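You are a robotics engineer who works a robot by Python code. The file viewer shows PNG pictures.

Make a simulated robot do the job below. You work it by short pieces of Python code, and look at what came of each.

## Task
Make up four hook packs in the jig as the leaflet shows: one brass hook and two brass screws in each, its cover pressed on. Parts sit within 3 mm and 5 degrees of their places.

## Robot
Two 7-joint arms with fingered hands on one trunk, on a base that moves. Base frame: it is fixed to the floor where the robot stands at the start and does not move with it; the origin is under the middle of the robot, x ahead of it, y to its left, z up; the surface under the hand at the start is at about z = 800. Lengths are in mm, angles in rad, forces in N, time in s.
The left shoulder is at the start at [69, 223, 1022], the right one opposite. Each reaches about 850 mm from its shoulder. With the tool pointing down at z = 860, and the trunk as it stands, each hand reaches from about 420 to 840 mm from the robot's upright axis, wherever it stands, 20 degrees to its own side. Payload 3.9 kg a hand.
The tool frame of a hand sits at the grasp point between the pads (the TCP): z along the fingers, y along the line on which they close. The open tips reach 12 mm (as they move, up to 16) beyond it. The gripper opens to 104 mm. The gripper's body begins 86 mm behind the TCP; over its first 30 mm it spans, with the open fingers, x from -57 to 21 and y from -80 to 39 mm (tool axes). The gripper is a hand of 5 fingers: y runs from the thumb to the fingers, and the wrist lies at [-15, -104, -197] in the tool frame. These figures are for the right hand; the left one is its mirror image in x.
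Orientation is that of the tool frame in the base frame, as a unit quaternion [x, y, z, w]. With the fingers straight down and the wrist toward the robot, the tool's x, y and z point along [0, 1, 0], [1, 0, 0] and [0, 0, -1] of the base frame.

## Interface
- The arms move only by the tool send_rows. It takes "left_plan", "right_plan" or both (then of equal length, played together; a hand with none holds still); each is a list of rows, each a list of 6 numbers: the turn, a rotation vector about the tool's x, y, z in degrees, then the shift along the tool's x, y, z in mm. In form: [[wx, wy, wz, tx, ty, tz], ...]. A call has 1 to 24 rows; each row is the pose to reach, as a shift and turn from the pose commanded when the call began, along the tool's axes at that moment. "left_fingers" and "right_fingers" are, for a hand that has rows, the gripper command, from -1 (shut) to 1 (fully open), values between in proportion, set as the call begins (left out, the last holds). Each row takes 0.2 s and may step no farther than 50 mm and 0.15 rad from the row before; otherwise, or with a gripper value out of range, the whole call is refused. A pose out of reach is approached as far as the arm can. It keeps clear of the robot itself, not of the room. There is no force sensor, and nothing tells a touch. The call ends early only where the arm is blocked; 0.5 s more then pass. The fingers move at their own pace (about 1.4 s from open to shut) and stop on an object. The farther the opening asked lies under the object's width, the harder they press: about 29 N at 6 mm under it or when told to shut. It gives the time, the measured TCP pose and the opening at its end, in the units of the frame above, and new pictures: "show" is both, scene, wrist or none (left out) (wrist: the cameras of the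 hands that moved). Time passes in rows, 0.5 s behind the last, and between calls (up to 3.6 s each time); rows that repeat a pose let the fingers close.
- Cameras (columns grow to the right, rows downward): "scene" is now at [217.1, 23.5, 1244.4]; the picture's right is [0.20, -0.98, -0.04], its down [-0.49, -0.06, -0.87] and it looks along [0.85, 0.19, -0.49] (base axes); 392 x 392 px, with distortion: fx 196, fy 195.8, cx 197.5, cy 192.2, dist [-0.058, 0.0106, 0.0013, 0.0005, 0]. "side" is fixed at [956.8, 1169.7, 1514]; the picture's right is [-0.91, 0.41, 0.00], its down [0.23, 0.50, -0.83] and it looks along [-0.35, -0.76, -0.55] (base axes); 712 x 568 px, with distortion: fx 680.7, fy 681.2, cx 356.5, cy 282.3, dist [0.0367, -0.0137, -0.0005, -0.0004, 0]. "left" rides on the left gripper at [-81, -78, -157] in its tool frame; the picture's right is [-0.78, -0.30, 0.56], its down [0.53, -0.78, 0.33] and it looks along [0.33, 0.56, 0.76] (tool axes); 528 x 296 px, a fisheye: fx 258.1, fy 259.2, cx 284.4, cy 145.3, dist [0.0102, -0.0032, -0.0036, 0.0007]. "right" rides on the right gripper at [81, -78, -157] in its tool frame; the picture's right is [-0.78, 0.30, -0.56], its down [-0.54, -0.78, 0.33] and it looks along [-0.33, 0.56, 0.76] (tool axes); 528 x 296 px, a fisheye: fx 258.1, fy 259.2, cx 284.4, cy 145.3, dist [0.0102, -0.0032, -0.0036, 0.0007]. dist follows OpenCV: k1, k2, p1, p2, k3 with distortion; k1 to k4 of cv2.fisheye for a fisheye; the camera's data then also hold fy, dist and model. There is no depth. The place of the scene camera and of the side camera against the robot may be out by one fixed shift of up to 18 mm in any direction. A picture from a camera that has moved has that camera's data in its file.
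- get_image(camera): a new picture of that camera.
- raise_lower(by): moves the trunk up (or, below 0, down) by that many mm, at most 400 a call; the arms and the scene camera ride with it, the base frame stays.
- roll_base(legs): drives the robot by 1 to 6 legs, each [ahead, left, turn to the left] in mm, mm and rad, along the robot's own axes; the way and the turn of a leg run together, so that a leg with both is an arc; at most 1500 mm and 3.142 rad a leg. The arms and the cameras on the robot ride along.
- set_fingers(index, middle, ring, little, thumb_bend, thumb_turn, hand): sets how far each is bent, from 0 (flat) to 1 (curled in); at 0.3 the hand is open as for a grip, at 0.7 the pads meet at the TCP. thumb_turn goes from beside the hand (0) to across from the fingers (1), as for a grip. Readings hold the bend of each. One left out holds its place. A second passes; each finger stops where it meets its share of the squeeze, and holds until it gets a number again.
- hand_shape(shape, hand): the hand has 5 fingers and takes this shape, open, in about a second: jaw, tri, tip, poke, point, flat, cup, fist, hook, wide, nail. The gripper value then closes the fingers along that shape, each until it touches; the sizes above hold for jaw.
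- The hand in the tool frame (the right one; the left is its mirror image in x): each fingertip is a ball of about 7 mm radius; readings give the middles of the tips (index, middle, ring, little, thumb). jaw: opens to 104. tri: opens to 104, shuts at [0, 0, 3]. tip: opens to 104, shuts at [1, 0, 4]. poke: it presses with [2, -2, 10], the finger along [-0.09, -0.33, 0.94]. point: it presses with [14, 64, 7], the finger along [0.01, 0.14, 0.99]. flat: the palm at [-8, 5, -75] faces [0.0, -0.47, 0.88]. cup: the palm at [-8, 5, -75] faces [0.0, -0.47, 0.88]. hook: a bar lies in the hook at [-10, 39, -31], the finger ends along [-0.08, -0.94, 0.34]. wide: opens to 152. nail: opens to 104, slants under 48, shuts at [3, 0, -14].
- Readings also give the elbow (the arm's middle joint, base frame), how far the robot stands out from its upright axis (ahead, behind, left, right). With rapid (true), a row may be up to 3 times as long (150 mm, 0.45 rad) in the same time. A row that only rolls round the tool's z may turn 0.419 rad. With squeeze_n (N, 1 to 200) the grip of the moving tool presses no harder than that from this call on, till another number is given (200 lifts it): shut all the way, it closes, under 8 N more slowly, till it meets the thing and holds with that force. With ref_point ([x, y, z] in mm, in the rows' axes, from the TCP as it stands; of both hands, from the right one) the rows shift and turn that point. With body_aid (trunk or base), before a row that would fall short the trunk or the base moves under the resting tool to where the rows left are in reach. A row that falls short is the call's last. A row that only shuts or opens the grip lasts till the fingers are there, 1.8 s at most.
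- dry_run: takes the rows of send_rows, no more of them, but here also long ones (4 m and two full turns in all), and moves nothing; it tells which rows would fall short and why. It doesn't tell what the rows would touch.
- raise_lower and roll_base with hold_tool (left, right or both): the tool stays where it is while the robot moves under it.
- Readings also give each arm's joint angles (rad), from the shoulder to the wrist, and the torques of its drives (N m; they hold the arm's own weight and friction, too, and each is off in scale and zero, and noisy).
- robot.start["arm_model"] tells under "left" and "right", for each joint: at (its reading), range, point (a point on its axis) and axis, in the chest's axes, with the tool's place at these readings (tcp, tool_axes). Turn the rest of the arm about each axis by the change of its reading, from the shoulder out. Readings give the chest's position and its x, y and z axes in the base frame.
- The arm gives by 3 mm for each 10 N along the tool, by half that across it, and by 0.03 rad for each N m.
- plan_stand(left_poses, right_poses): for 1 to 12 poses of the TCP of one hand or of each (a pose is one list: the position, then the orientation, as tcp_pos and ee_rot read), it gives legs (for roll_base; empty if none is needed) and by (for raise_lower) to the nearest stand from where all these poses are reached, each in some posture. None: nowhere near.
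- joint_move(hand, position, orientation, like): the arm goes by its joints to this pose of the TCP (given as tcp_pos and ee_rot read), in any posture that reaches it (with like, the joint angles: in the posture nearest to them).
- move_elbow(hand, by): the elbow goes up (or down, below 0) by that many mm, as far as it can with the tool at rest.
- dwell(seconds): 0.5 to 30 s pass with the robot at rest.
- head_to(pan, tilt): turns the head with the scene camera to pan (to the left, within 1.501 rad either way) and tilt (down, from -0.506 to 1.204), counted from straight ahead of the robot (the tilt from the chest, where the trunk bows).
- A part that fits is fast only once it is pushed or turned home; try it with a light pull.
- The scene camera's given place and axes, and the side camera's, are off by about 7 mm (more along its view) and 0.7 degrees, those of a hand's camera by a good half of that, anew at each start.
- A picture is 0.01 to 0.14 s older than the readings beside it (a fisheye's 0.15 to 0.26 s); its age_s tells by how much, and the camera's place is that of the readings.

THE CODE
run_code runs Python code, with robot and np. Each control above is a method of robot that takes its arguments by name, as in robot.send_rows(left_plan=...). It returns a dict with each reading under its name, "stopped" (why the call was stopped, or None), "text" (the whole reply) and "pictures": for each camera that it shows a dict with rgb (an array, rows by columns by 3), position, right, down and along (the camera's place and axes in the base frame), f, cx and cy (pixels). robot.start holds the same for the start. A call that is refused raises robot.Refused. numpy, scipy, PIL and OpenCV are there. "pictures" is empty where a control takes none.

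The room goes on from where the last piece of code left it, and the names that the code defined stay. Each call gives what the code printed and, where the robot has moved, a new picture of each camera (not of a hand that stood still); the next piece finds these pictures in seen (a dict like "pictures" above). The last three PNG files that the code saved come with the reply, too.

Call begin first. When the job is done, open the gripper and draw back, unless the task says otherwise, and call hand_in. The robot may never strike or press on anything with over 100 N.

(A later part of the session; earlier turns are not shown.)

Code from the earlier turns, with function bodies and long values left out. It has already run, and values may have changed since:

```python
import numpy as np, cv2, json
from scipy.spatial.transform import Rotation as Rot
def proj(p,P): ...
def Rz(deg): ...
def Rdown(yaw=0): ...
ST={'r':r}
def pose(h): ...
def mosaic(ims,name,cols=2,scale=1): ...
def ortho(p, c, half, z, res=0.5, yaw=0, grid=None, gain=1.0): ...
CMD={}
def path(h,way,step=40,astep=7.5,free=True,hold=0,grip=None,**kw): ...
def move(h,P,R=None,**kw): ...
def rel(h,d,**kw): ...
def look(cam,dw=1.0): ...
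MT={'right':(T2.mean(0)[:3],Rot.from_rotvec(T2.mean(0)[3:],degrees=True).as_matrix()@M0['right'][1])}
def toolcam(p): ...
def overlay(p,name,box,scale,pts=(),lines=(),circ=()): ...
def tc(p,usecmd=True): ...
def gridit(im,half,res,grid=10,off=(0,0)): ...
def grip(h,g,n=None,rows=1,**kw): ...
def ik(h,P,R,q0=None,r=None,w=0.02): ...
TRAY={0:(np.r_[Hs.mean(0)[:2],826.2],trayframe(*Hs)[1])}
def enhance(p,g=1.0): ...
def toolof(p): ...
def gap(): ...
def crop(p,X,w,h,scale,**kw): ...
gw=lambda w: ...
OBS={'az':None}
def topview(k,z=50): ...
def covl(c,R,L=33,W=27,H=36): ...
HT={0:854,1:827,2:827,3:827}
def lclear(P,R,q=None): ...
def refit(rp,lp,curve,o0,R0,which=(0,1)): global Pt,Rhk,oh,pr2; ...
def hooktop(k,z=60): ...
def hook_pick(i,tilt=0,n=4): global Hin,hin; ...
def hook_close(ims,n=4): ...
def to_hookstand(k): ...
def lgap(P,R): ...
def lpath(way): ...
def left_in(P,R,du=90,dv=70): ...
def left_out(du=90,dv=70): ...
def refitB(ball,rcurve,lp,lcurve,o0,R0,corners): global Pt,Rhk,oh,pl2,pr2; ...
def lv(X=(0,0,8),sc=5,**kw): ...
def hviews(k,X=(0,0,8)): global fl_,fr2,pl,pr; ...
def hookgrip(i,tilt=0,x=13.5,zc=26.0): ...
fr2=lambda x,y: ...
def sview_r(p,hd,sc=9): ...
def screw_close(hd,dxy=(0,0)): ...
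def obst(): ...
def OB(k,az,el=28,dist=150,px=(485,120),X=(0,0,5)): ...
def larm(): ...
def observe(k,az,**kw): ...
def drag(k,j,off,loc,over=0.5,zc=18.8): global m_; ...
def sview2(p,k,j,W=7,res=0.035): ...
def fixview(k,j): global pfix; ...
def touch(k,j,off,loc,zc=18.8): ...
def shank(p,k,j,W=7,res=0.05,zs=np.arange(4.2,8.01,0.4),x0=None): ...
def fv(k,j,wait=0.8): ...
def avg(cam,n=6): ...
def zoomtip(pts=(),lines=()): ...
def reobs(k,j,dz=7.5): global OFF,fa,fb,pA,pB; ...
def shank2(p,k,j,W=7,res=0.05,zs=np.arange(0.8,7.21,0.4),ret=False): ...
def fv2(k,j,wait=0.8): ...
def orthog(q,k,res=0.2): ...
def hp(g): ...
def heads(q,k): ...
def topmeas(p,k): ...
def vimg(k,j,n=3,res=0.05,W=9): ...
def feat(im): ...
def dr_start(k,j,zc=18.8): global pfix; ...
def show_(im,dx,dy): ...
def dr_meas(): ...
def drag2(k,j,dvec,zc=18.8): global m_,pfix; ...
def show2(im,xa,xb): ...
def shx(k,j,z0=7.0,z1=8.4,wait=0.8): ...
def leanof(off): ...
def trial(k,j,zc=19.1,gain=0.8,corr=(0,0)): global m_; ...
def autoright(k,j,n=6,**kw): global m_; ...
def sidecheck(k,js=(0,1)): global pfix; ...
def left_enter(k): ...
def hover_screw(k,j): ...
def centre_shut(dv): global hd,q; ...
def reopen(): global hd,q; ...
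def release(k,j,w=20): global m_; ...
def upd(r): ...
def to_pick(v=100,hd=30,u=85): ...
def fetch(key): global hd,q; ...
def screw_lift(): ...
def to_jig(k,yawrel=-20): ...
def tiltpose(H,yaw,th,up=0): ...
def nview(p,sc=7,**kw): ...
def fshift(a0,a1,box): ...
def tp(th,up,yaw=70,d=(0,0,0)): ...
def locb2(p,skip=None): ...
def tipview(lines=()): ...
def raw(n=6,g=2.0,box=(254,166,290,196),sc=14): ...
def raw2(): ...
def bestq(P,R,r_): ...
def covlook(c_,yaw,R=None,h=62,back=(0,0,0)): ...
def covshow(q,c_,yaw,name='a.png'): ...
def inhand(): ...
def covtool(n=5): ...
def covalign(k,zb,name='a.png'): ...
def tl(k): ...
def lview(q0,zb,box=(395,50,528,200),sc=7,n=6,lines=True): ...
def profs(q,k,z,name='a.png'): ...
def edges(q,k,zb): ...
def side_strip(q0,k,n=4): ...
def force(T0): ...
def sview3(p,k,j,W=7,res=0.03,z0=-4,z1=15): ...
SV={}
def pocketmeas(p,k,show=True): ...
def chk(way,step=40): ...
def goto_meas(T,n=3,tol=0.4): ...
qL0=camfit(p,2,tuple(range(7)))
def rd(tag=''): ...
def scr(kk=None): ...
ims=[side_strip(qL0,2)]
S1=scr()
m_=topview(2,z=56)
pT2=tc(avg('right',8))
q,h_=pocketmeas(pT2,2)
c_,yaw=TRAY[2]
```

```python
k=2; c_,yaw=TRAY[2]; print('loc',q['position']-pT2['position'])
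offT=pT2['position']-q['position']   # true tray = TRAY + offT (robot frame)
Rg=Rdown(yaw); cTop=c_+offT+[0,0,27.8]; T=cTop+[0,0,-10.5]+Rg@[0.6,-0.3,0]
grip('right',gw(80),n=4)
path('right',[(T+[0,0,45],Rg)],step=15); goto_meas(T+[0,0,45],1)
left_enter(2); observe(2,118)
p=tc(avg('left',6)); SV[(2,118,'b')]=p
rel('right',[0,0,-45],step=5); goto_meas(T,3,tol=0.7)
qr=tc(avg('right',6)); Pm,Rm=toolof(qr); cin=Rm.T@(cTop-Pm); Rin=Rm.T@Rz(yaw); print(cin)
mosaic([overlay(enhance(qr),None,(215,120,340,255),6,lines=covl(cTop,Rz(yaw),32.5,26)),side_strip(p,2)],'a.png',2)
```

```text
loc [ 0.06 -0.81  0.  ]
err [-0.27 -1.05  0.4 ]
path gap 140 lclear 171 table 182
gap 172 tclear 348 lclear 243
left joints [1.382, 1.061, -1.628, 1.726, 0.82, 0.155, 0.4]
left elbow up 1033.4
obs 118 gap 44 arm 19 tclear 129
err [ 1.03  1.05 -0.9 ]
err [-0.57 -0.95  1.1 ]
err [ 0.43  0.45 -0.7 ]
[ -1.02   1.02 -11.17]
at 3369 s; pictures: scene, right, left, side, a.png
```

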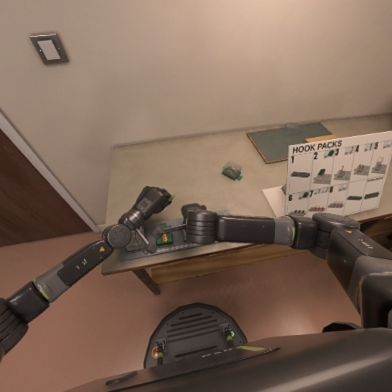

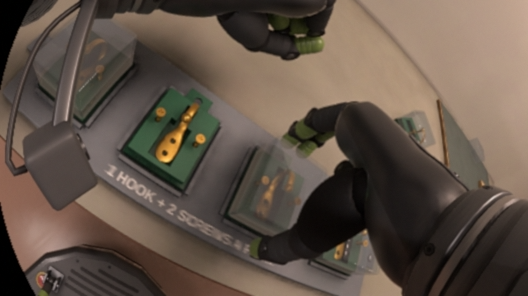

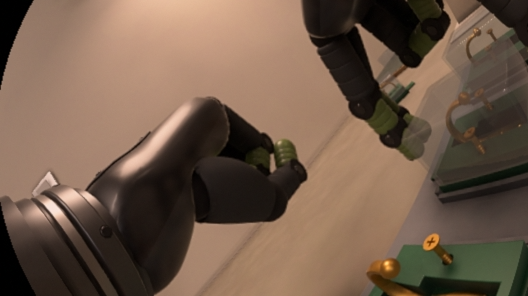

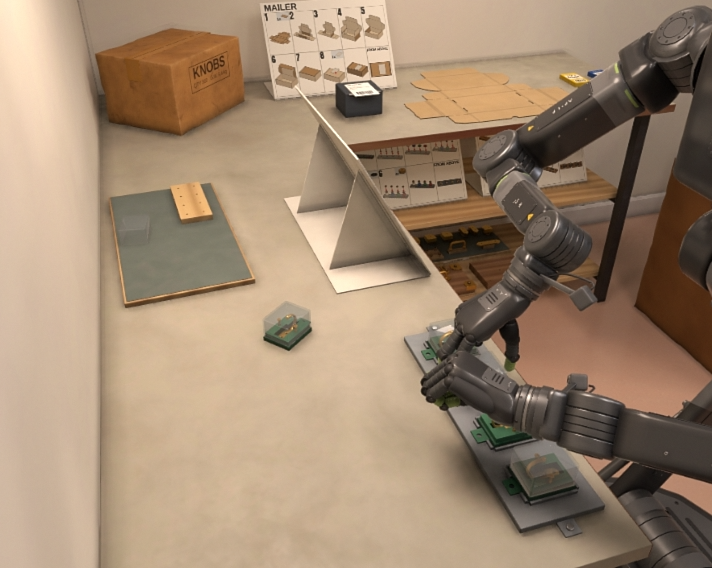

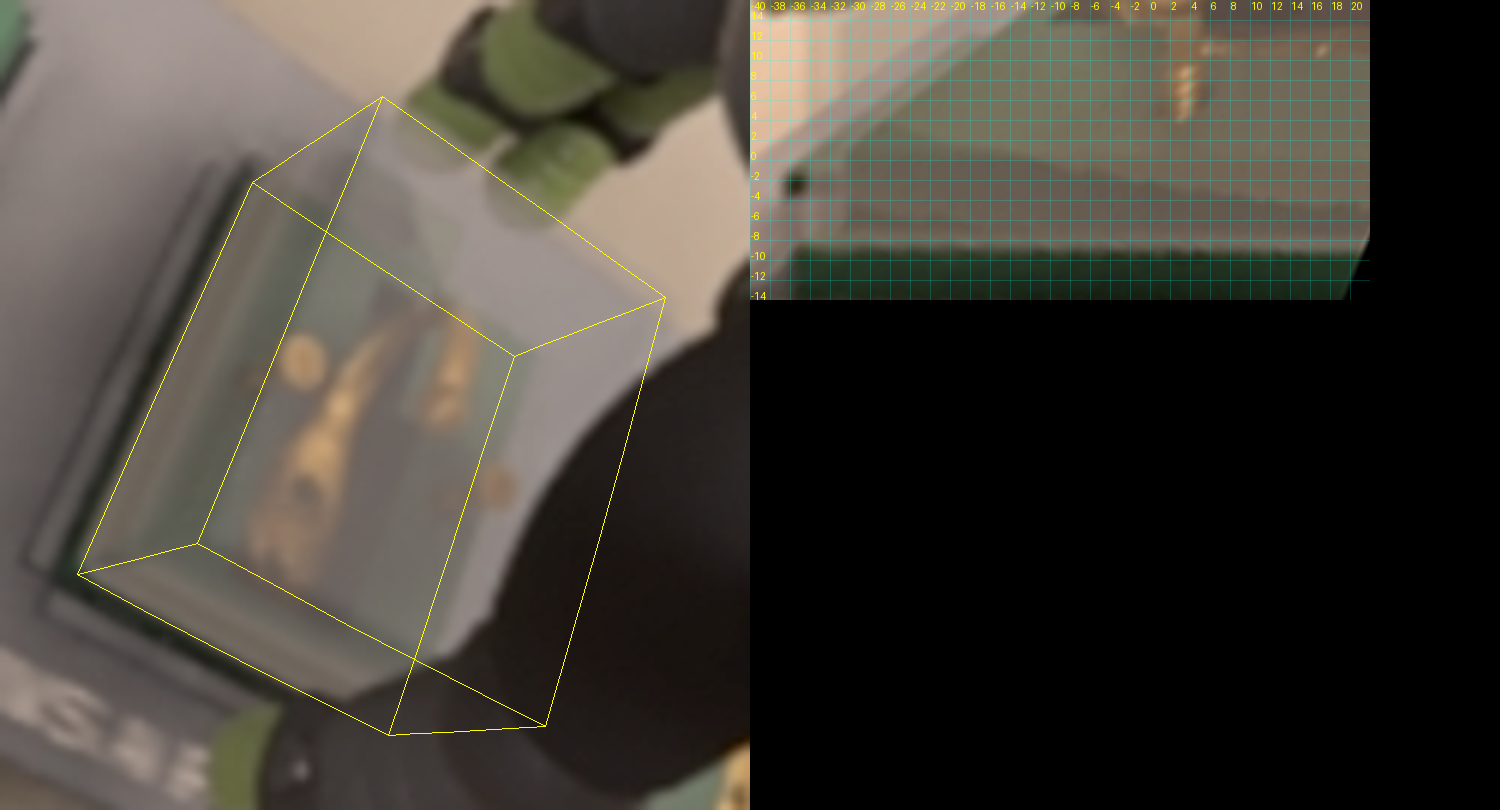

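```python
qL0=p
def scr(kk=None):
    kk=k if kk is None else kk
    q=dict(qL0); q['rgb']=avg('left',8)['rgb']; return [sview3(q,kk,0,res=0.045,z0=-3,z1=18),sview3(q,kk,1,res=0.045,z0=-3,z1=18)]
def rcrop(n=6): return crop(enhance(avg('right',n)),(245,160,310,220),7) if False else cv2.resize(enhance(avg('right',n))['rgb'][160:222,245:310].astype(np.uint8),None,fx=7,fy=7,interpolation=cv2.INTER_CUBIC)
S0=scr()
r_=grip('right',gw(56),n=4,rows=10); upd(robot.send_rows(right_plan=[[0.]*6]*2,squeeze_n=7)); upd(robot.send_rows(right_plan=[[0.]*6]*2,squeeze_n=10))
print(ST['r']['right_gripper_width']); look('right',0.5); R0_=rcrop(); st=[side_strip(qL0,k)]
Pg0,Rg0=CMD['right'][0].copy(),CMD['right'][1].copy()
def tiltpose(tu,tv,lift=0.):
    piv=c_+offT+Rz(yaw)@np.array([33.3*np.sign(tu),27*np.sign(tv),-16]); Q=Rot.from_rotvec(Rz(yaw)@np.radians([-tv,tu,0])).as_matrix()
    return piv+Q@(Pg0-piv)+[0,0,lift],Q@Rg0
path('right',[tiltpose(-1.0,4.2,0.2)],step=0.2,astep=0.25,free=False); upd(robot.dwell(seconds=1.0)); look('left',0.5)
S1=scr(); R1_=rcrop(); st.append(side_strip(qL0,k))
print(np.degrees(Rot.from_matrix(pose('right')[1]@Rg0.T).as_rotvec()),pose('right')[0]-CMD['right'][0])
mosaic(S0+S1,'a.png',4); mosaic([R0_,R1_],'b.png',2); mosaic(st,'c.png',2)
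```

```text
61.2
[-4.26 -0.56  0.37] [ 1.02  0.27 -1.13]
at 3379 s; pictures: scene, right, side, a.png, b.png, c.png
```

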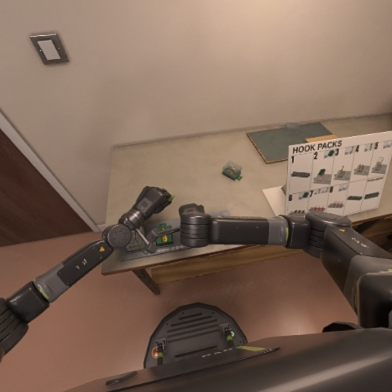

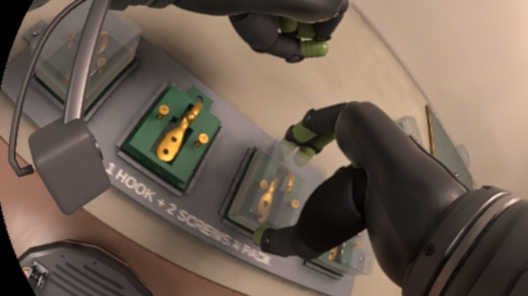

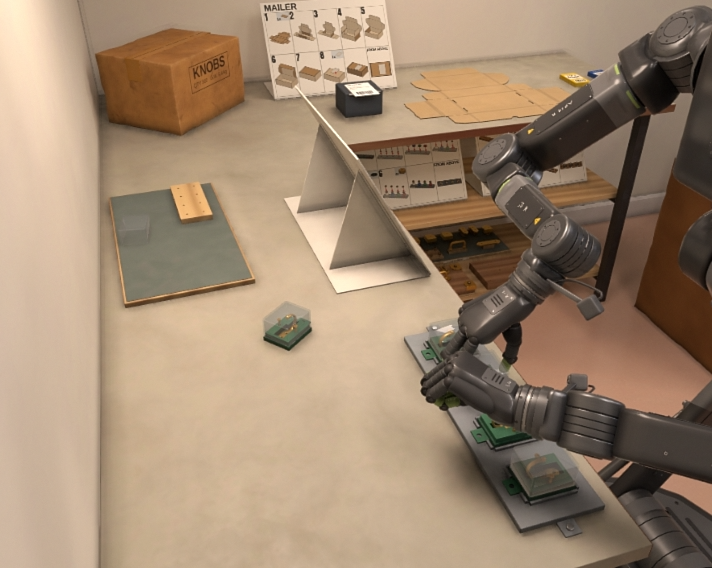

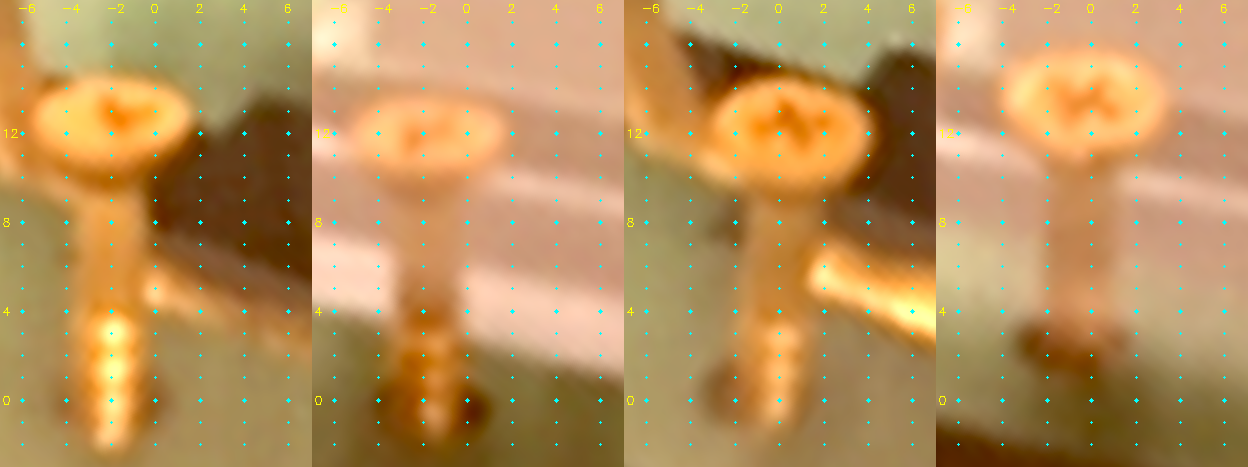

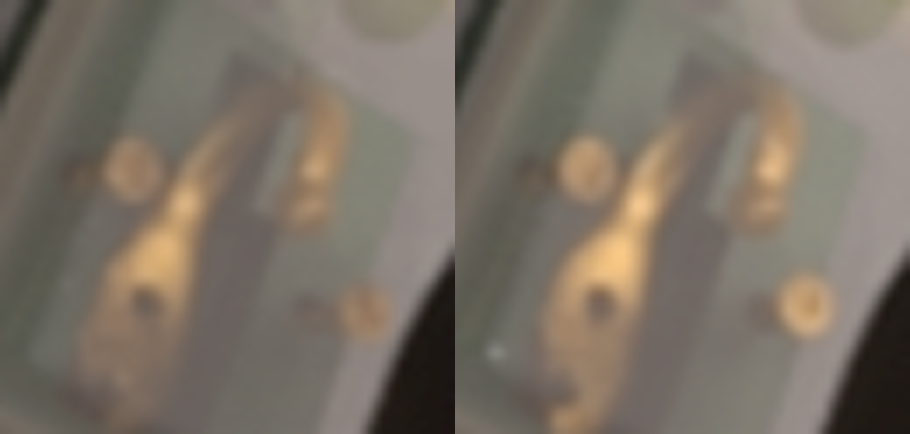

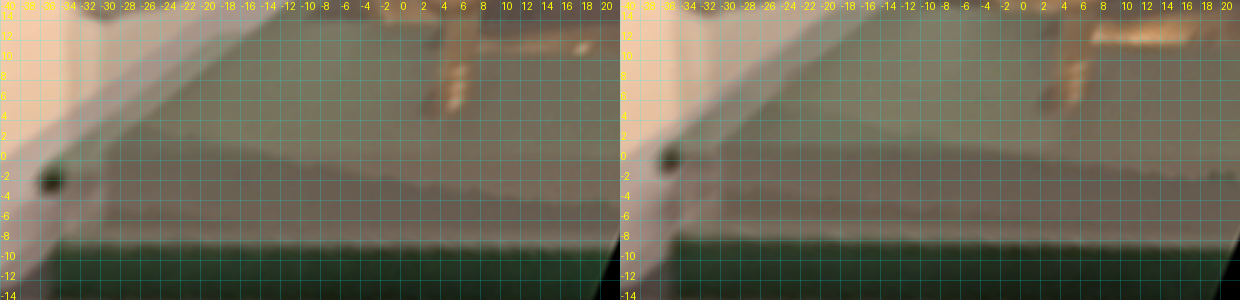

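```python
path('right',[tiltpose(0,4.0,0.2),tiltpose(1.4,3.6,0.2),tiltpose(2.8,3.1,0.2)],step=0.2,astep=0.22,free=False); upd(robot.dwell(seconds=1.0)); look('left',0.5)
S2=scr(); R2_=rcrop(); st=[st[-1],side_strip(qL0,k)]
print(np.degrees(Rz(yaw).T@Rot.from_matrix(pose('right')[1]@Rg0.T).as_rotvec()),pose('right')[0]-CMD['right'][0])
mosaic(S1+S2,'a.png',4); mosaic([R1_,R2_],'b.png',2); mosaic(st,'c.png',2)
```

```text
[-2.85  2.83  0.21] [ 1.01 -0.32 -1.01]
at 3385 s; pictures: scene, right, side, a.png, b.png, c.png
```

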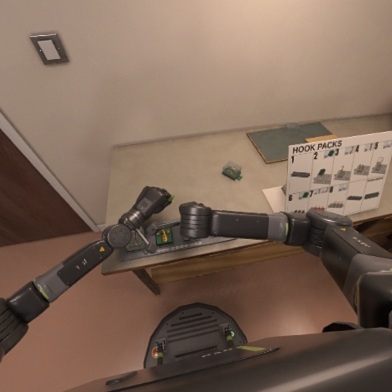

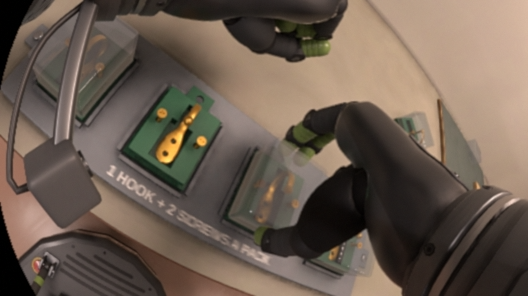

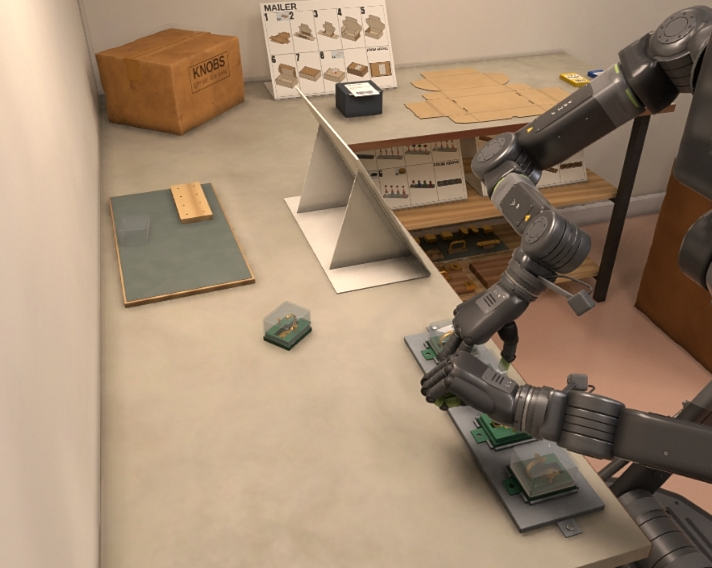

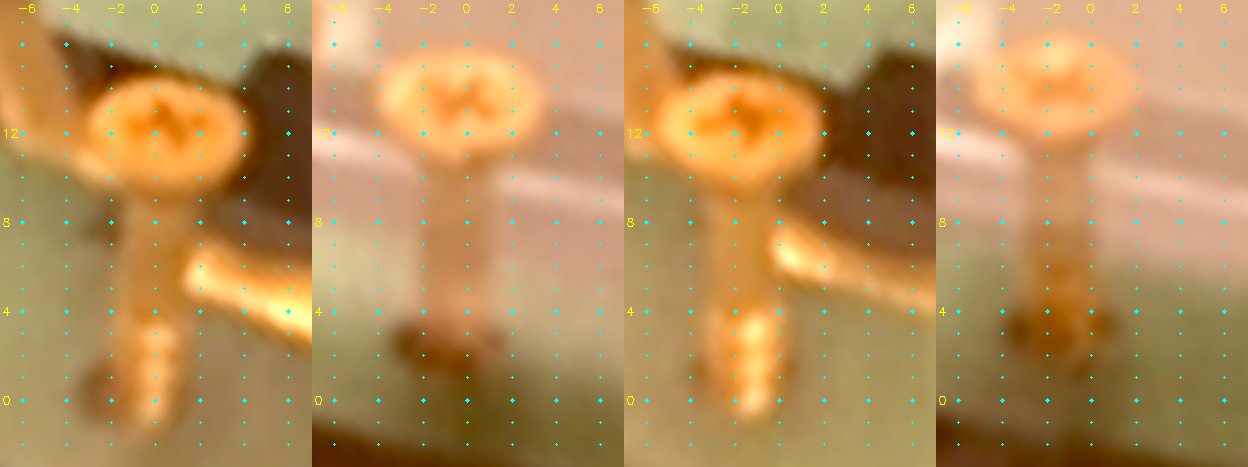

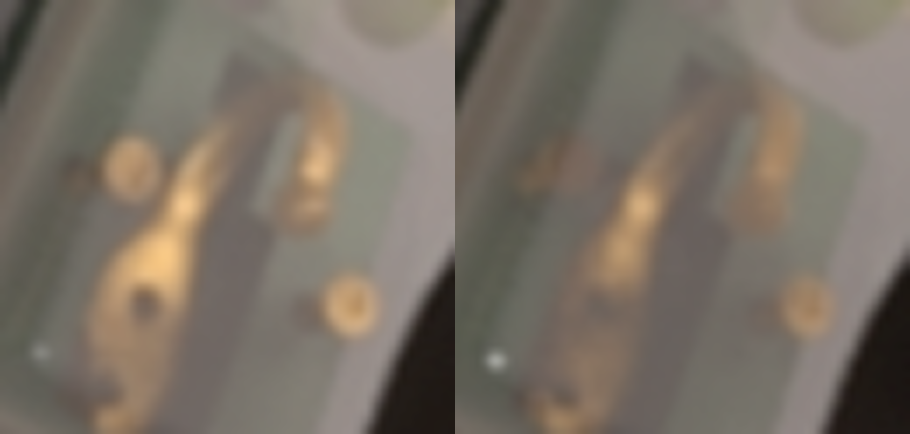

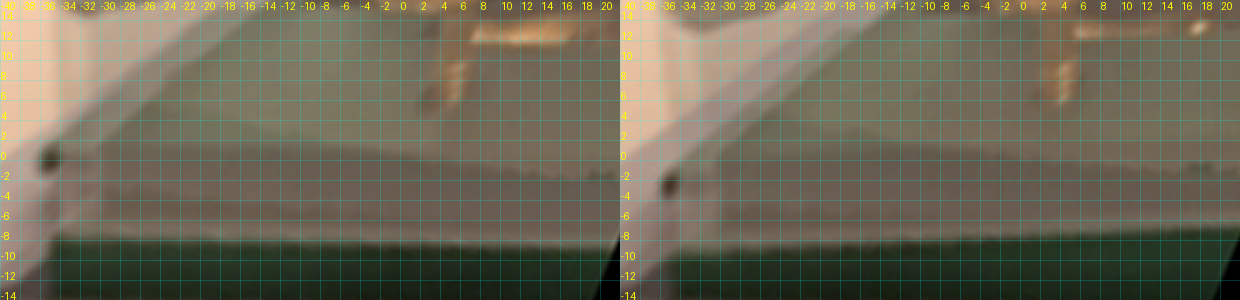

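```python
def tiltpose(tu,tv,lift=0.):
    pts=np.array([(33.3,27,-16),(33.3,-27,-16),(-33.3,27,-16),(-33.3,-27,-16),(46,9,-16),(46,-9,-16)],float)
    pl=pts[np.argmax(pts[:,0]*tu+pts[:,1]*tv)]
    piv=c_+offT+Rz(yaw)@pl; Q=Rot.from_rotvec(Rz(yaw)@np.radians([-tv,tu,0])).as_matrix()
    return piv+Q@(Pg0-piv)+[0,0,lift],Q@Rg0
path('right',[tiltpose(3.3,2.0,0.2),tiltpose(3.8,0.8,0.2)],step=0.2,astep=0.2,free=False); upd(robot.dwell(seconds=1.0)); look('left',0.5)
S3=scr(); R3_=rcrop(); st=[st[-1],side_strip(qL0,k)]
print(np.degrees(Rz(yaw).T@Rot.from_matrix(pose('right')[1]@Rg0.T).as_rotvec()),pose('right')[0]-CMD['right'][0])
mosaic(S2+S3,'a.png',4); mosaic([R2_,R3_],'b.png',2); mosaic(st,'c.png',2)
```

```text
[-0.7   3.53  0.21] [ 1.07  0.64 -1.23]
at 3389 s; pictures: scene, side, a.png, b.png, c.png
```

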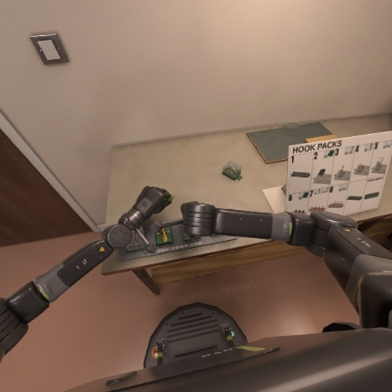

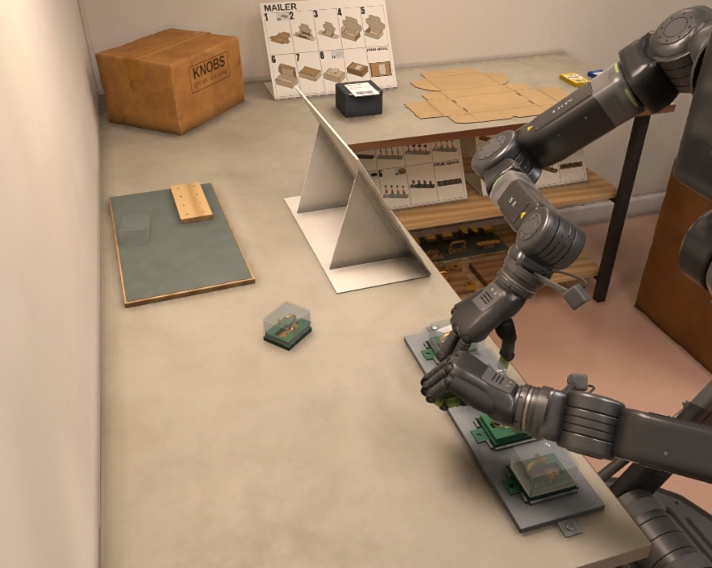

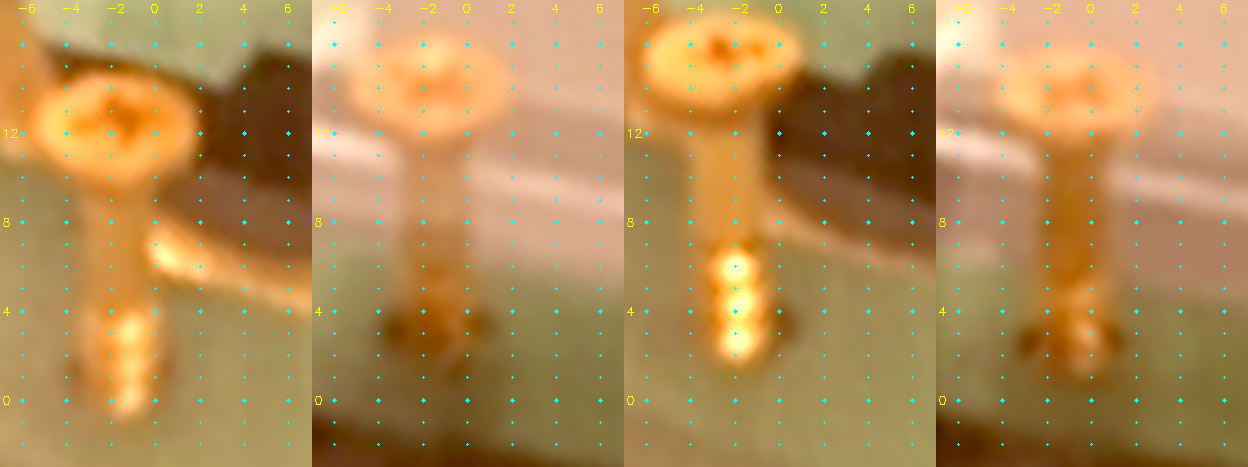

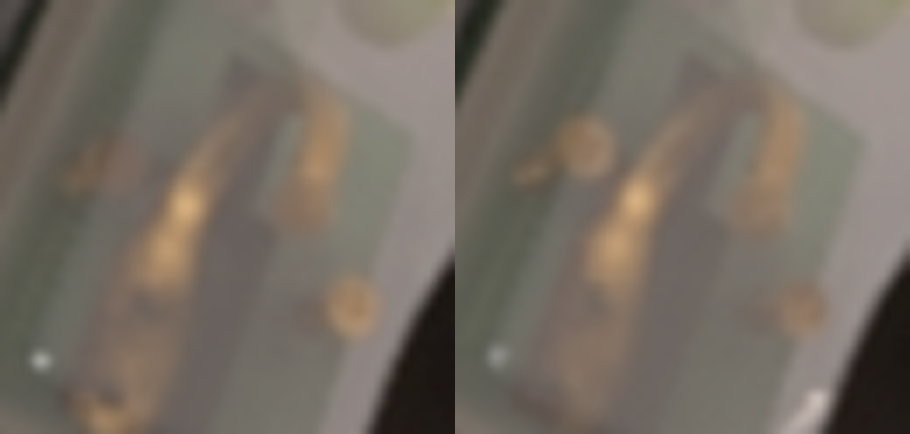

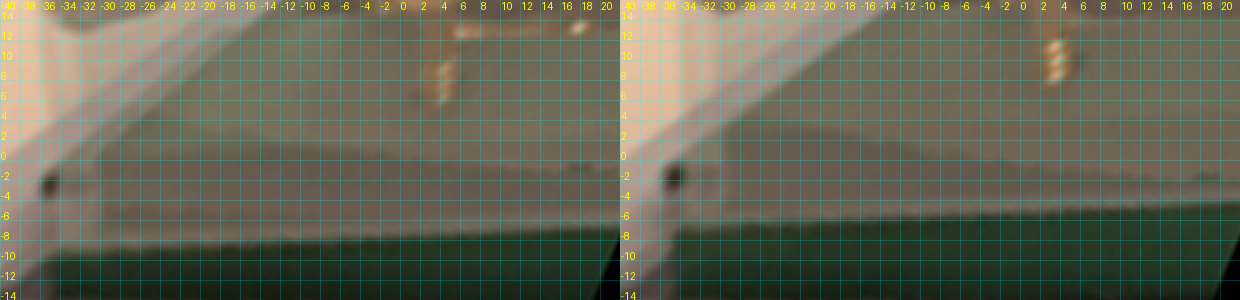

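```python
path('right',[tiltpose(4.8,0.4,0.0)],step=0.2,astep=0.2,free=False); upd(robot.dwell(seconds=1.0)); look('left',0.5)
S4=scr(); R4_=rcrop(); st=[st[-1],side_strip(qL0,k)]
print(np.degrees(Rz(yaw).T@Rot.from_matrix(pose('right')[1]@Rg0.T).as_rotvec()),pose('right')[0]-CMD['right'][0])
mosaic(S3+S4,'a.png',4); mosaic([R3_,R4_],'b.png',2); mosaic(st,'c.png',2)
```

```text
[-0.61  4.67  0.37] [ 0.17  0.96 -1.64]
at 3392 s; pictures: scene, side, a.png, b.png, c.png
```

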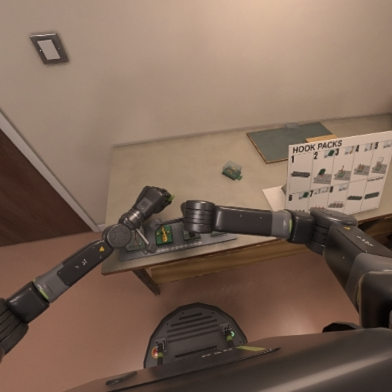

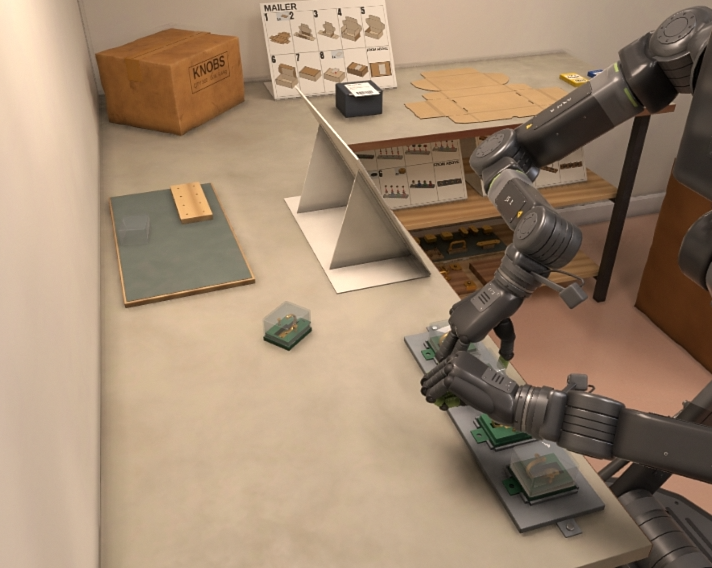

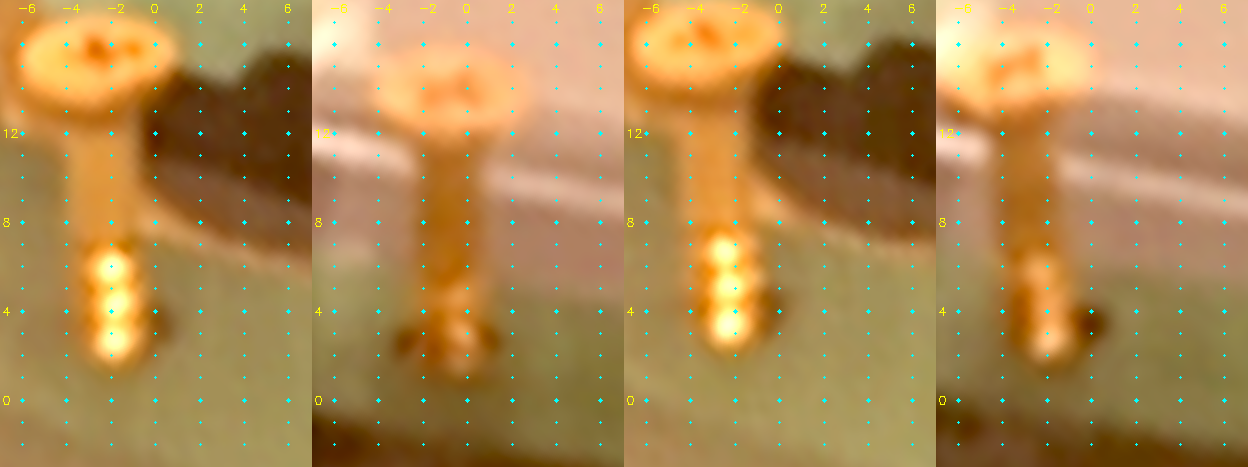

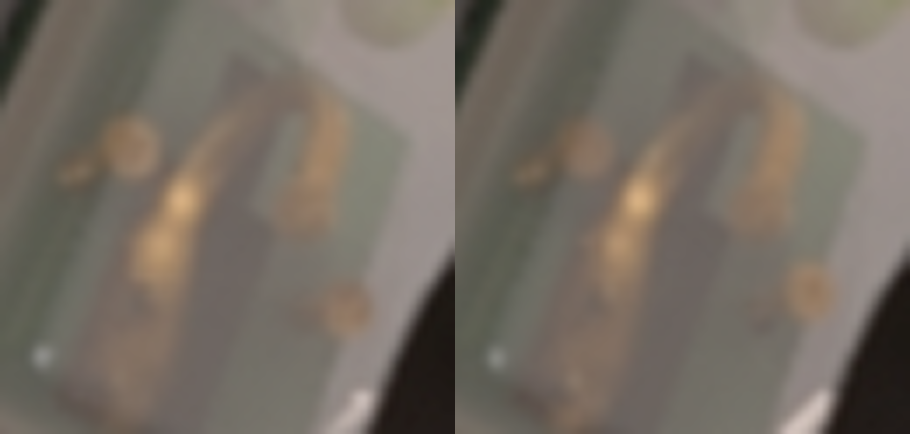

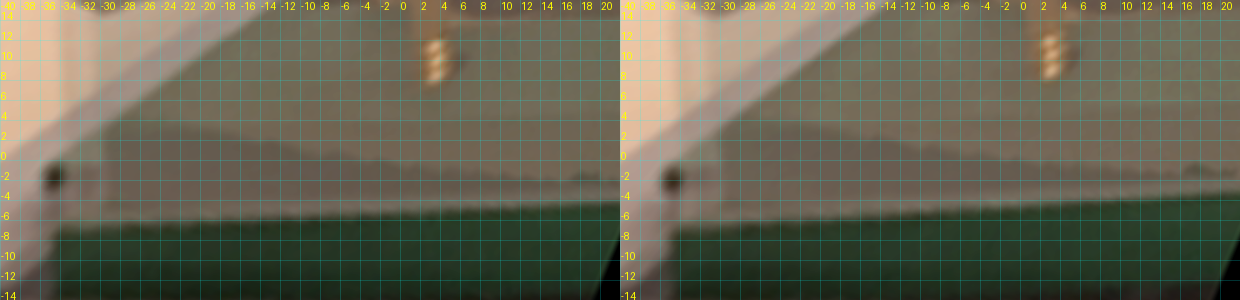

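```python
path('right',[tiltpose(2.0,0.4,0.2)],step=0.2,astep=0.2,free=False); look('left',0.5); st=[side_strip(qL0,k)]
path('right',[tiltpose(0.15,0.15,0.2)],step=0.1,astep=0.1,free=False); upd(robot.dwell(seconds=0.5)); look('left',0.5); st.append(side_strip(qL0,k))
S5=scr(); R5_=rcrop()
print(np.degrees(Rz(yaw).T@Rot.from_matrix(pose('right')[1]@Rg0.T).as_rotvec()),pose('right')[0]-CMD['right'][0],pose('right')[0]-Pm)
mosaic(S0+S5,'a.png',4); mosaic([R4_,R5_],'b.png',2); mosaic(st,'c.png',2)
```

```text
[-0.16 -0.01  0.21] [ 0.83  0.37 -1.65] [ 1.12 -0.45 -0.63]
at 3400 s; pictures: scene, right, side, a.png, b.png, c.png
```

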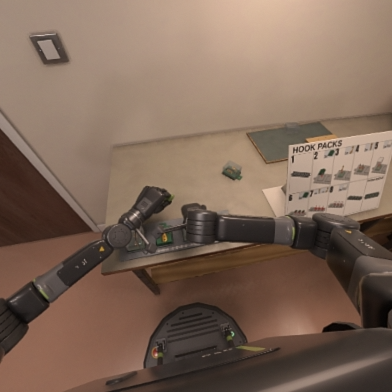

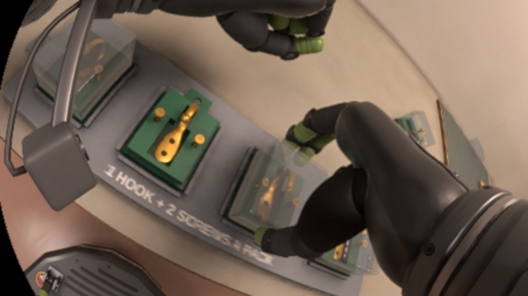

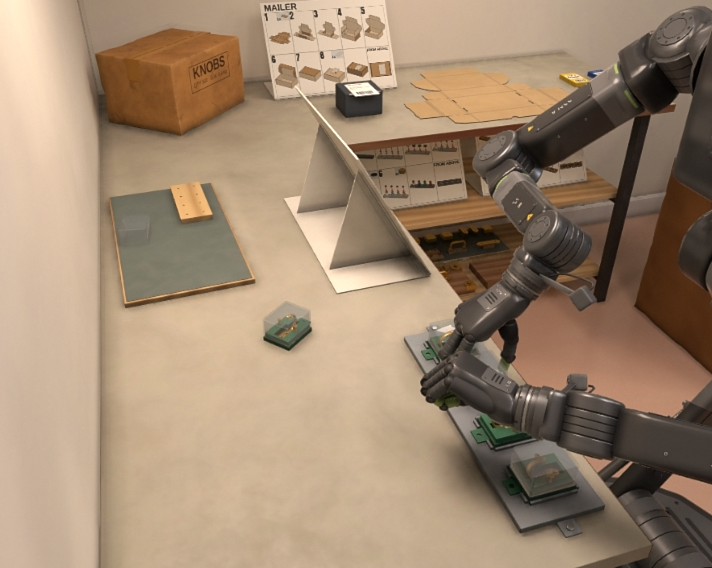

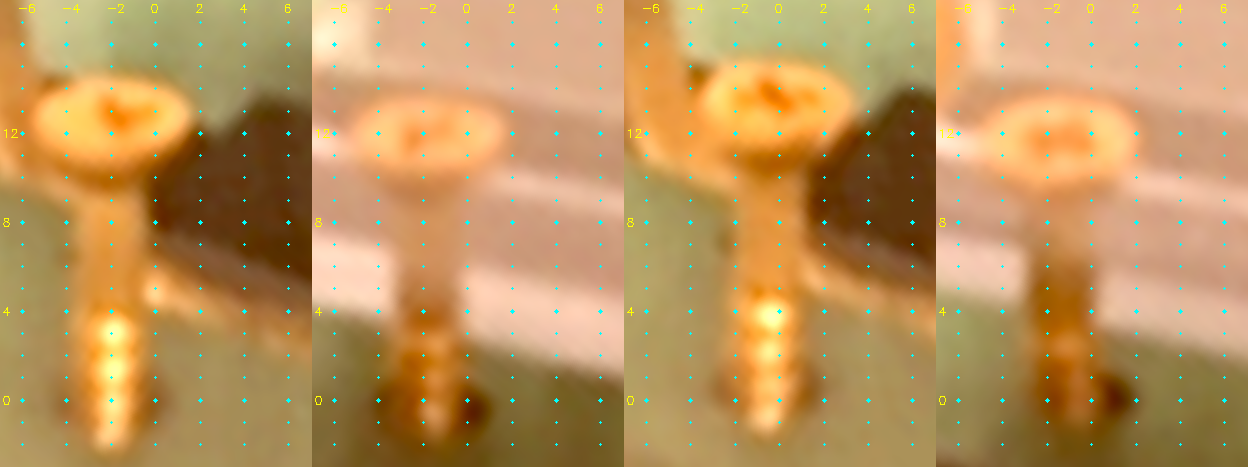

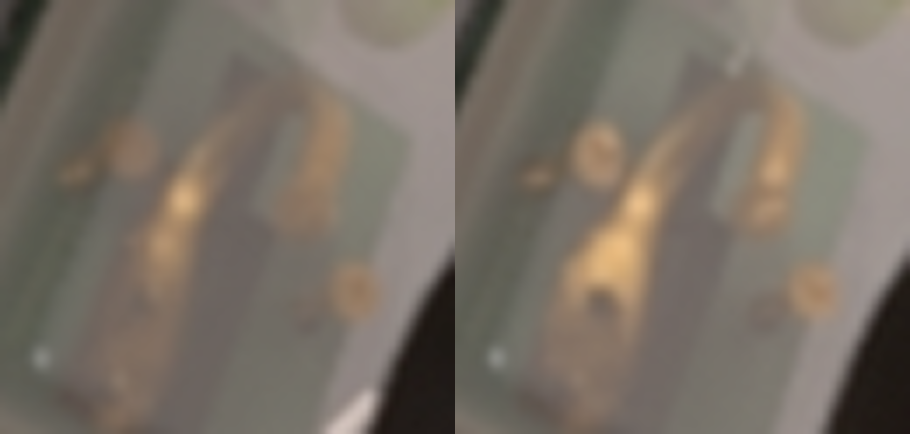

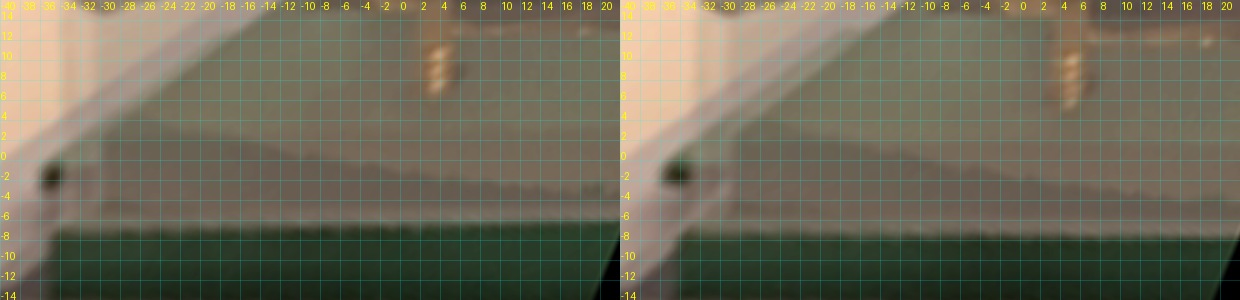

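```python
rel('right',[0,0,-1.0],step=0.1); look('left',0.5); st=[st[-1],side_strip(qL0,k)]
print(pose('right')[0]-CMD['right'][0],pose('right')[0]-Pm)
def packortho(n=10):
    q=toolcam(avg('right',n)); out=[]
    for z_ in (0,12):
        res=0.1; a_=np.arange(30,-30,-res); b_=np.arange(28,-28,-res); B,A=np.meshgrid(b_,a_)
        X=np.c_[A.ravel(),B.ravel(),np.full(A.size,z_-27.8)]@Rin.T+cin; u_=proj(q,X).astype(np.float32).reshape(A.shape+(2,))
        im=cv2.remap(q['rgb'].astype(np.float32),u_[...,0],u_[...,1],cv2.INTER_CUBIC); lo,hi=np.percentile(im,2),np.percentile(im,99.5)
        out.append(gridit(np.clip((im-lo)/(hi-lo)*255,0,255),(30,28),res,5))
    return out
mosaic(packortho(),'b.png',2); mosaic(st,'c.png',2)
for az in (40,50,60,74,130,140,150):
    P_,R_=OB(2,az); print(az,round(lgap(P_,R_)),round(lclear(P_,R_)),round(ik('left',P_,R_)[1],3))
```

```text
[ 1.83  1.07 -1.15] [ 2.12  0.25 -1.13]
40 15 53 0.43
50 25 58 0.312
60 36 43 0.17
74 39 30 0.002
130 52 13 0.001
140 51 -18 0.001
150 55 -32 0.0
at 3403 s; pictures: scene, side, b.png, c.png
```

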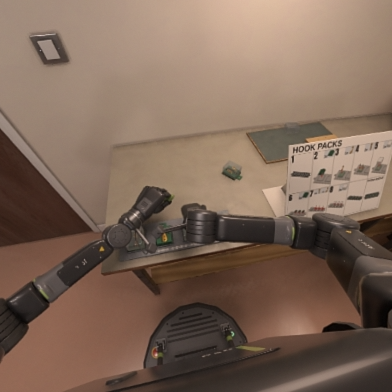

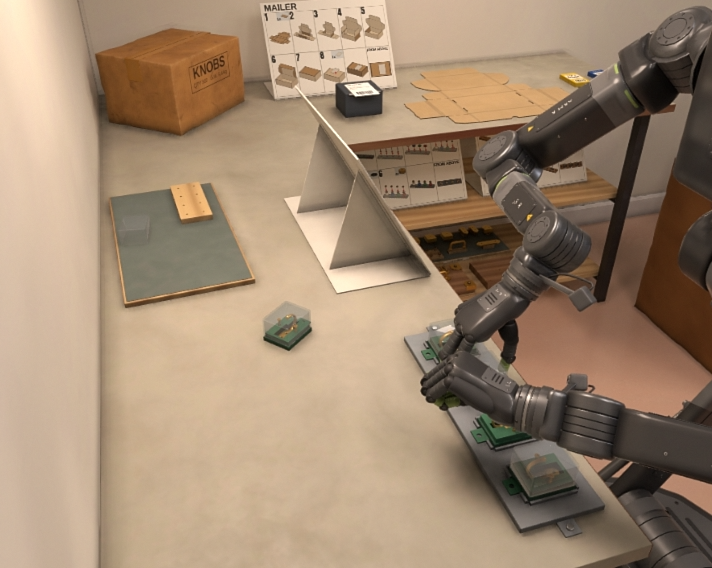

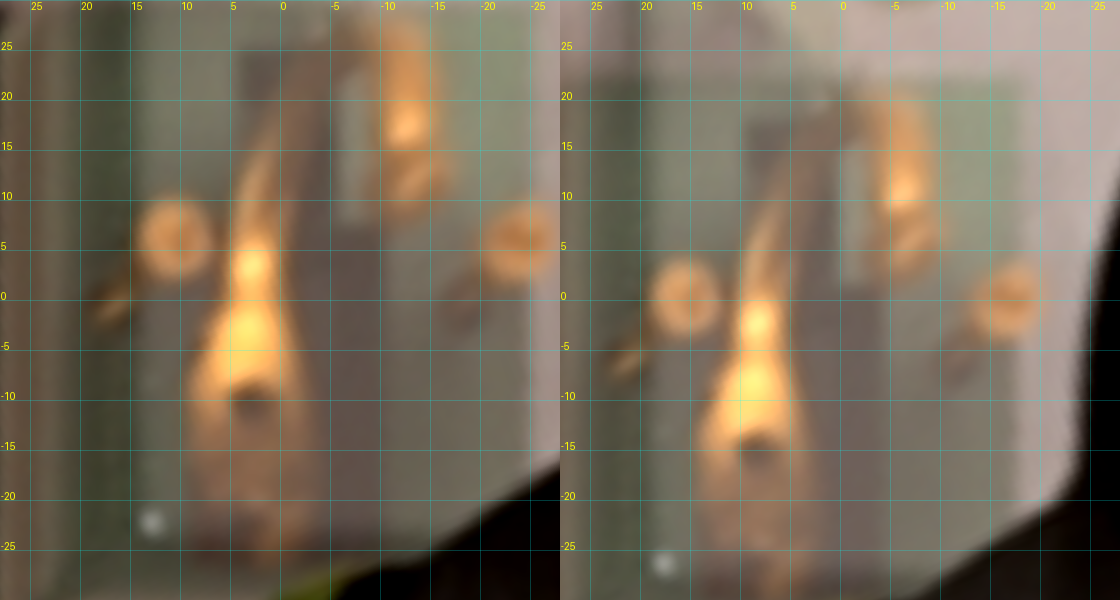

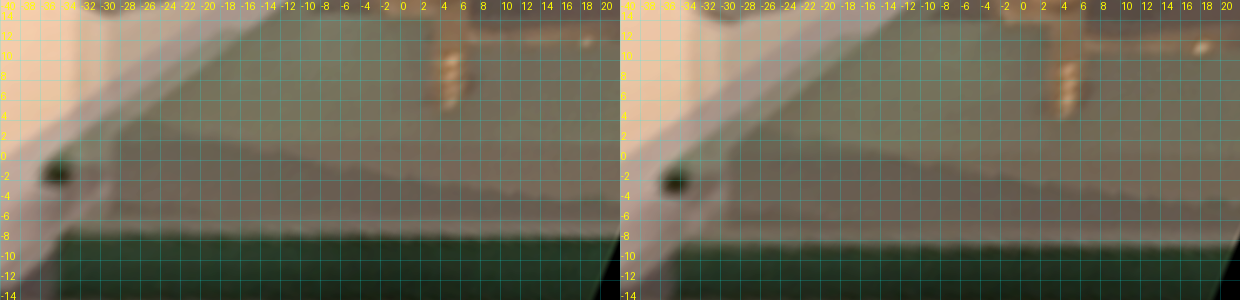

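```python
S6=scr()
for n_ in (7,4,2,1):
    upd(robot.send_rows(right_plan=[[0.]*6]*3,squeeze_n=n_))
S7=scr()
grip('right',gw(84),rows=6); S8=scr()
rel('right',[0,0,42],step=5)
mosaic(S6+S7+S8,'c.png',6)
def fullcheck(k,names=('b.png','a.png')):
    global m_
    for az in ((118,74) if OBS['az']==118 else (74,118)):
        if OBS['az']!=az: observe(k,az)
        look('left',0.5); SV[(k,az)]=tc(avg('left',10))
    mosaic([sview3(SV[(k,az)],k,j_,z1=16,z0=-4) for j_ in (0,1) for az in (118,74)],names[0],4)
    left_out(); return topcheck(k,names[1])
def topcheck(k,name='a.png'):
    c_,yaw=TRAY[k]; R=Rdown(yaw); Pc=c_+[0,0,56+165.6]; P=Pc-R@MT['right'][0]
    move('right',P,R,step=25); look('right',0.8); pT=tc(avg('right',8)); q,h_=pocketmeas(pT,k); SV[(k,'top')]=pT
    mosaic([gridit(ortho(enhance(q),c_,(36,30),c_[2]+z_,0.1,yaw),(36,30),0.1,5) for z_ in (0,12)],name,2); return q,pT
q,pT2=fullcheck(2)
```

```text
left elbow up 1043.8
left elbow up 1134.5
FELL SHORT [ 3.9  24.26 -0.3 ]
t: 3416.0
left_tcp_pos: [602.2, 521.6, 875.6]
left_ee_rot: [0.901, 0.109, 0.165, 0.387]
left_gripper_width: 0.0
left_shape: fist
left_bend: [1.0, 1.0, 1.0, 1.0, 0.86, 0.85]
left_fingertips: [[-5.9, -5.3, -58.0], [9.4, -6.8, -57.5], [23.6, -8.9, -61.9], [37.3, -9.9, -67.0], [-19.9, 18.2, -20.0]]
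left_joint angles: [1.388, 0.283, -2.419, 1.253, -1.592, -0.838, 3.009]
left_joint torques: [17.9, 0.69,
FELL SHORT [ 9.63 56.91  5.2 ]
t: 3416.3
left_tcp_pos: [600.7, 523.7, 874.4]
left_ee_rot: [0.901, 0.108, 0.164, 0.388]
left_gripper_width: 0.0
left_shape: fist
left_bend: [1.0, 1.0, 1.0, 1.0, 0.86, 0.85]
left_fingertips: [[-5.9, -5.3, -58.0], [9.4, -6.8, -57.5], [23.6, -8.9, -61.9], [37.3, -9.9, -67.0], [-19.9, 18.2, -20.0]]
left_joint angles: [1.388, 0.284, -2.417, 1.251, -1.595, -0.838, 3.012]
left_joint torques: [17.77, -0.0
obs 74 gap 32 arm 22 tclear 131
path gap 46 lclear 25 table 62
FELL SHORT [ -93.06  -54.55 -123.7 ]
t: 3418.5
left_tcp_pos: [605.3, 528.0, 880.7]
left_ee_rot: [0.901, 0.108, 0.17, 0.383]
left_gripper_width: 0.0
left_shape: fist
left_bend: [1.0, 1.0, 1.0, 1.0, 0.86, 0.85]
left_fingertips: [[-5.9, -5.3, -58.0], [9.4, -6.8, -57.5], [23.6, -8.9, -61.9], [37.3, -9.9, -67.0], [-19.9, 18.2, -20.0]]
left_joint angles: [1.459, 0.232, -2.559, 1.269, -1.477, -0.925, 3.007]
left_joint torques: [17.47, -0.43
gap 40 tclear 137 lclear 25
pocket far 8.32 near -26.10 left 9.51 right -10.10 heads [[0.83, -1.51, 8.33], [0.67, 1.67, 7.6]] cam uv [  0.4   1.2 221. ]
at 3421 s; pictures: scene, right, left, side, c.png, b.png, a.png
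```

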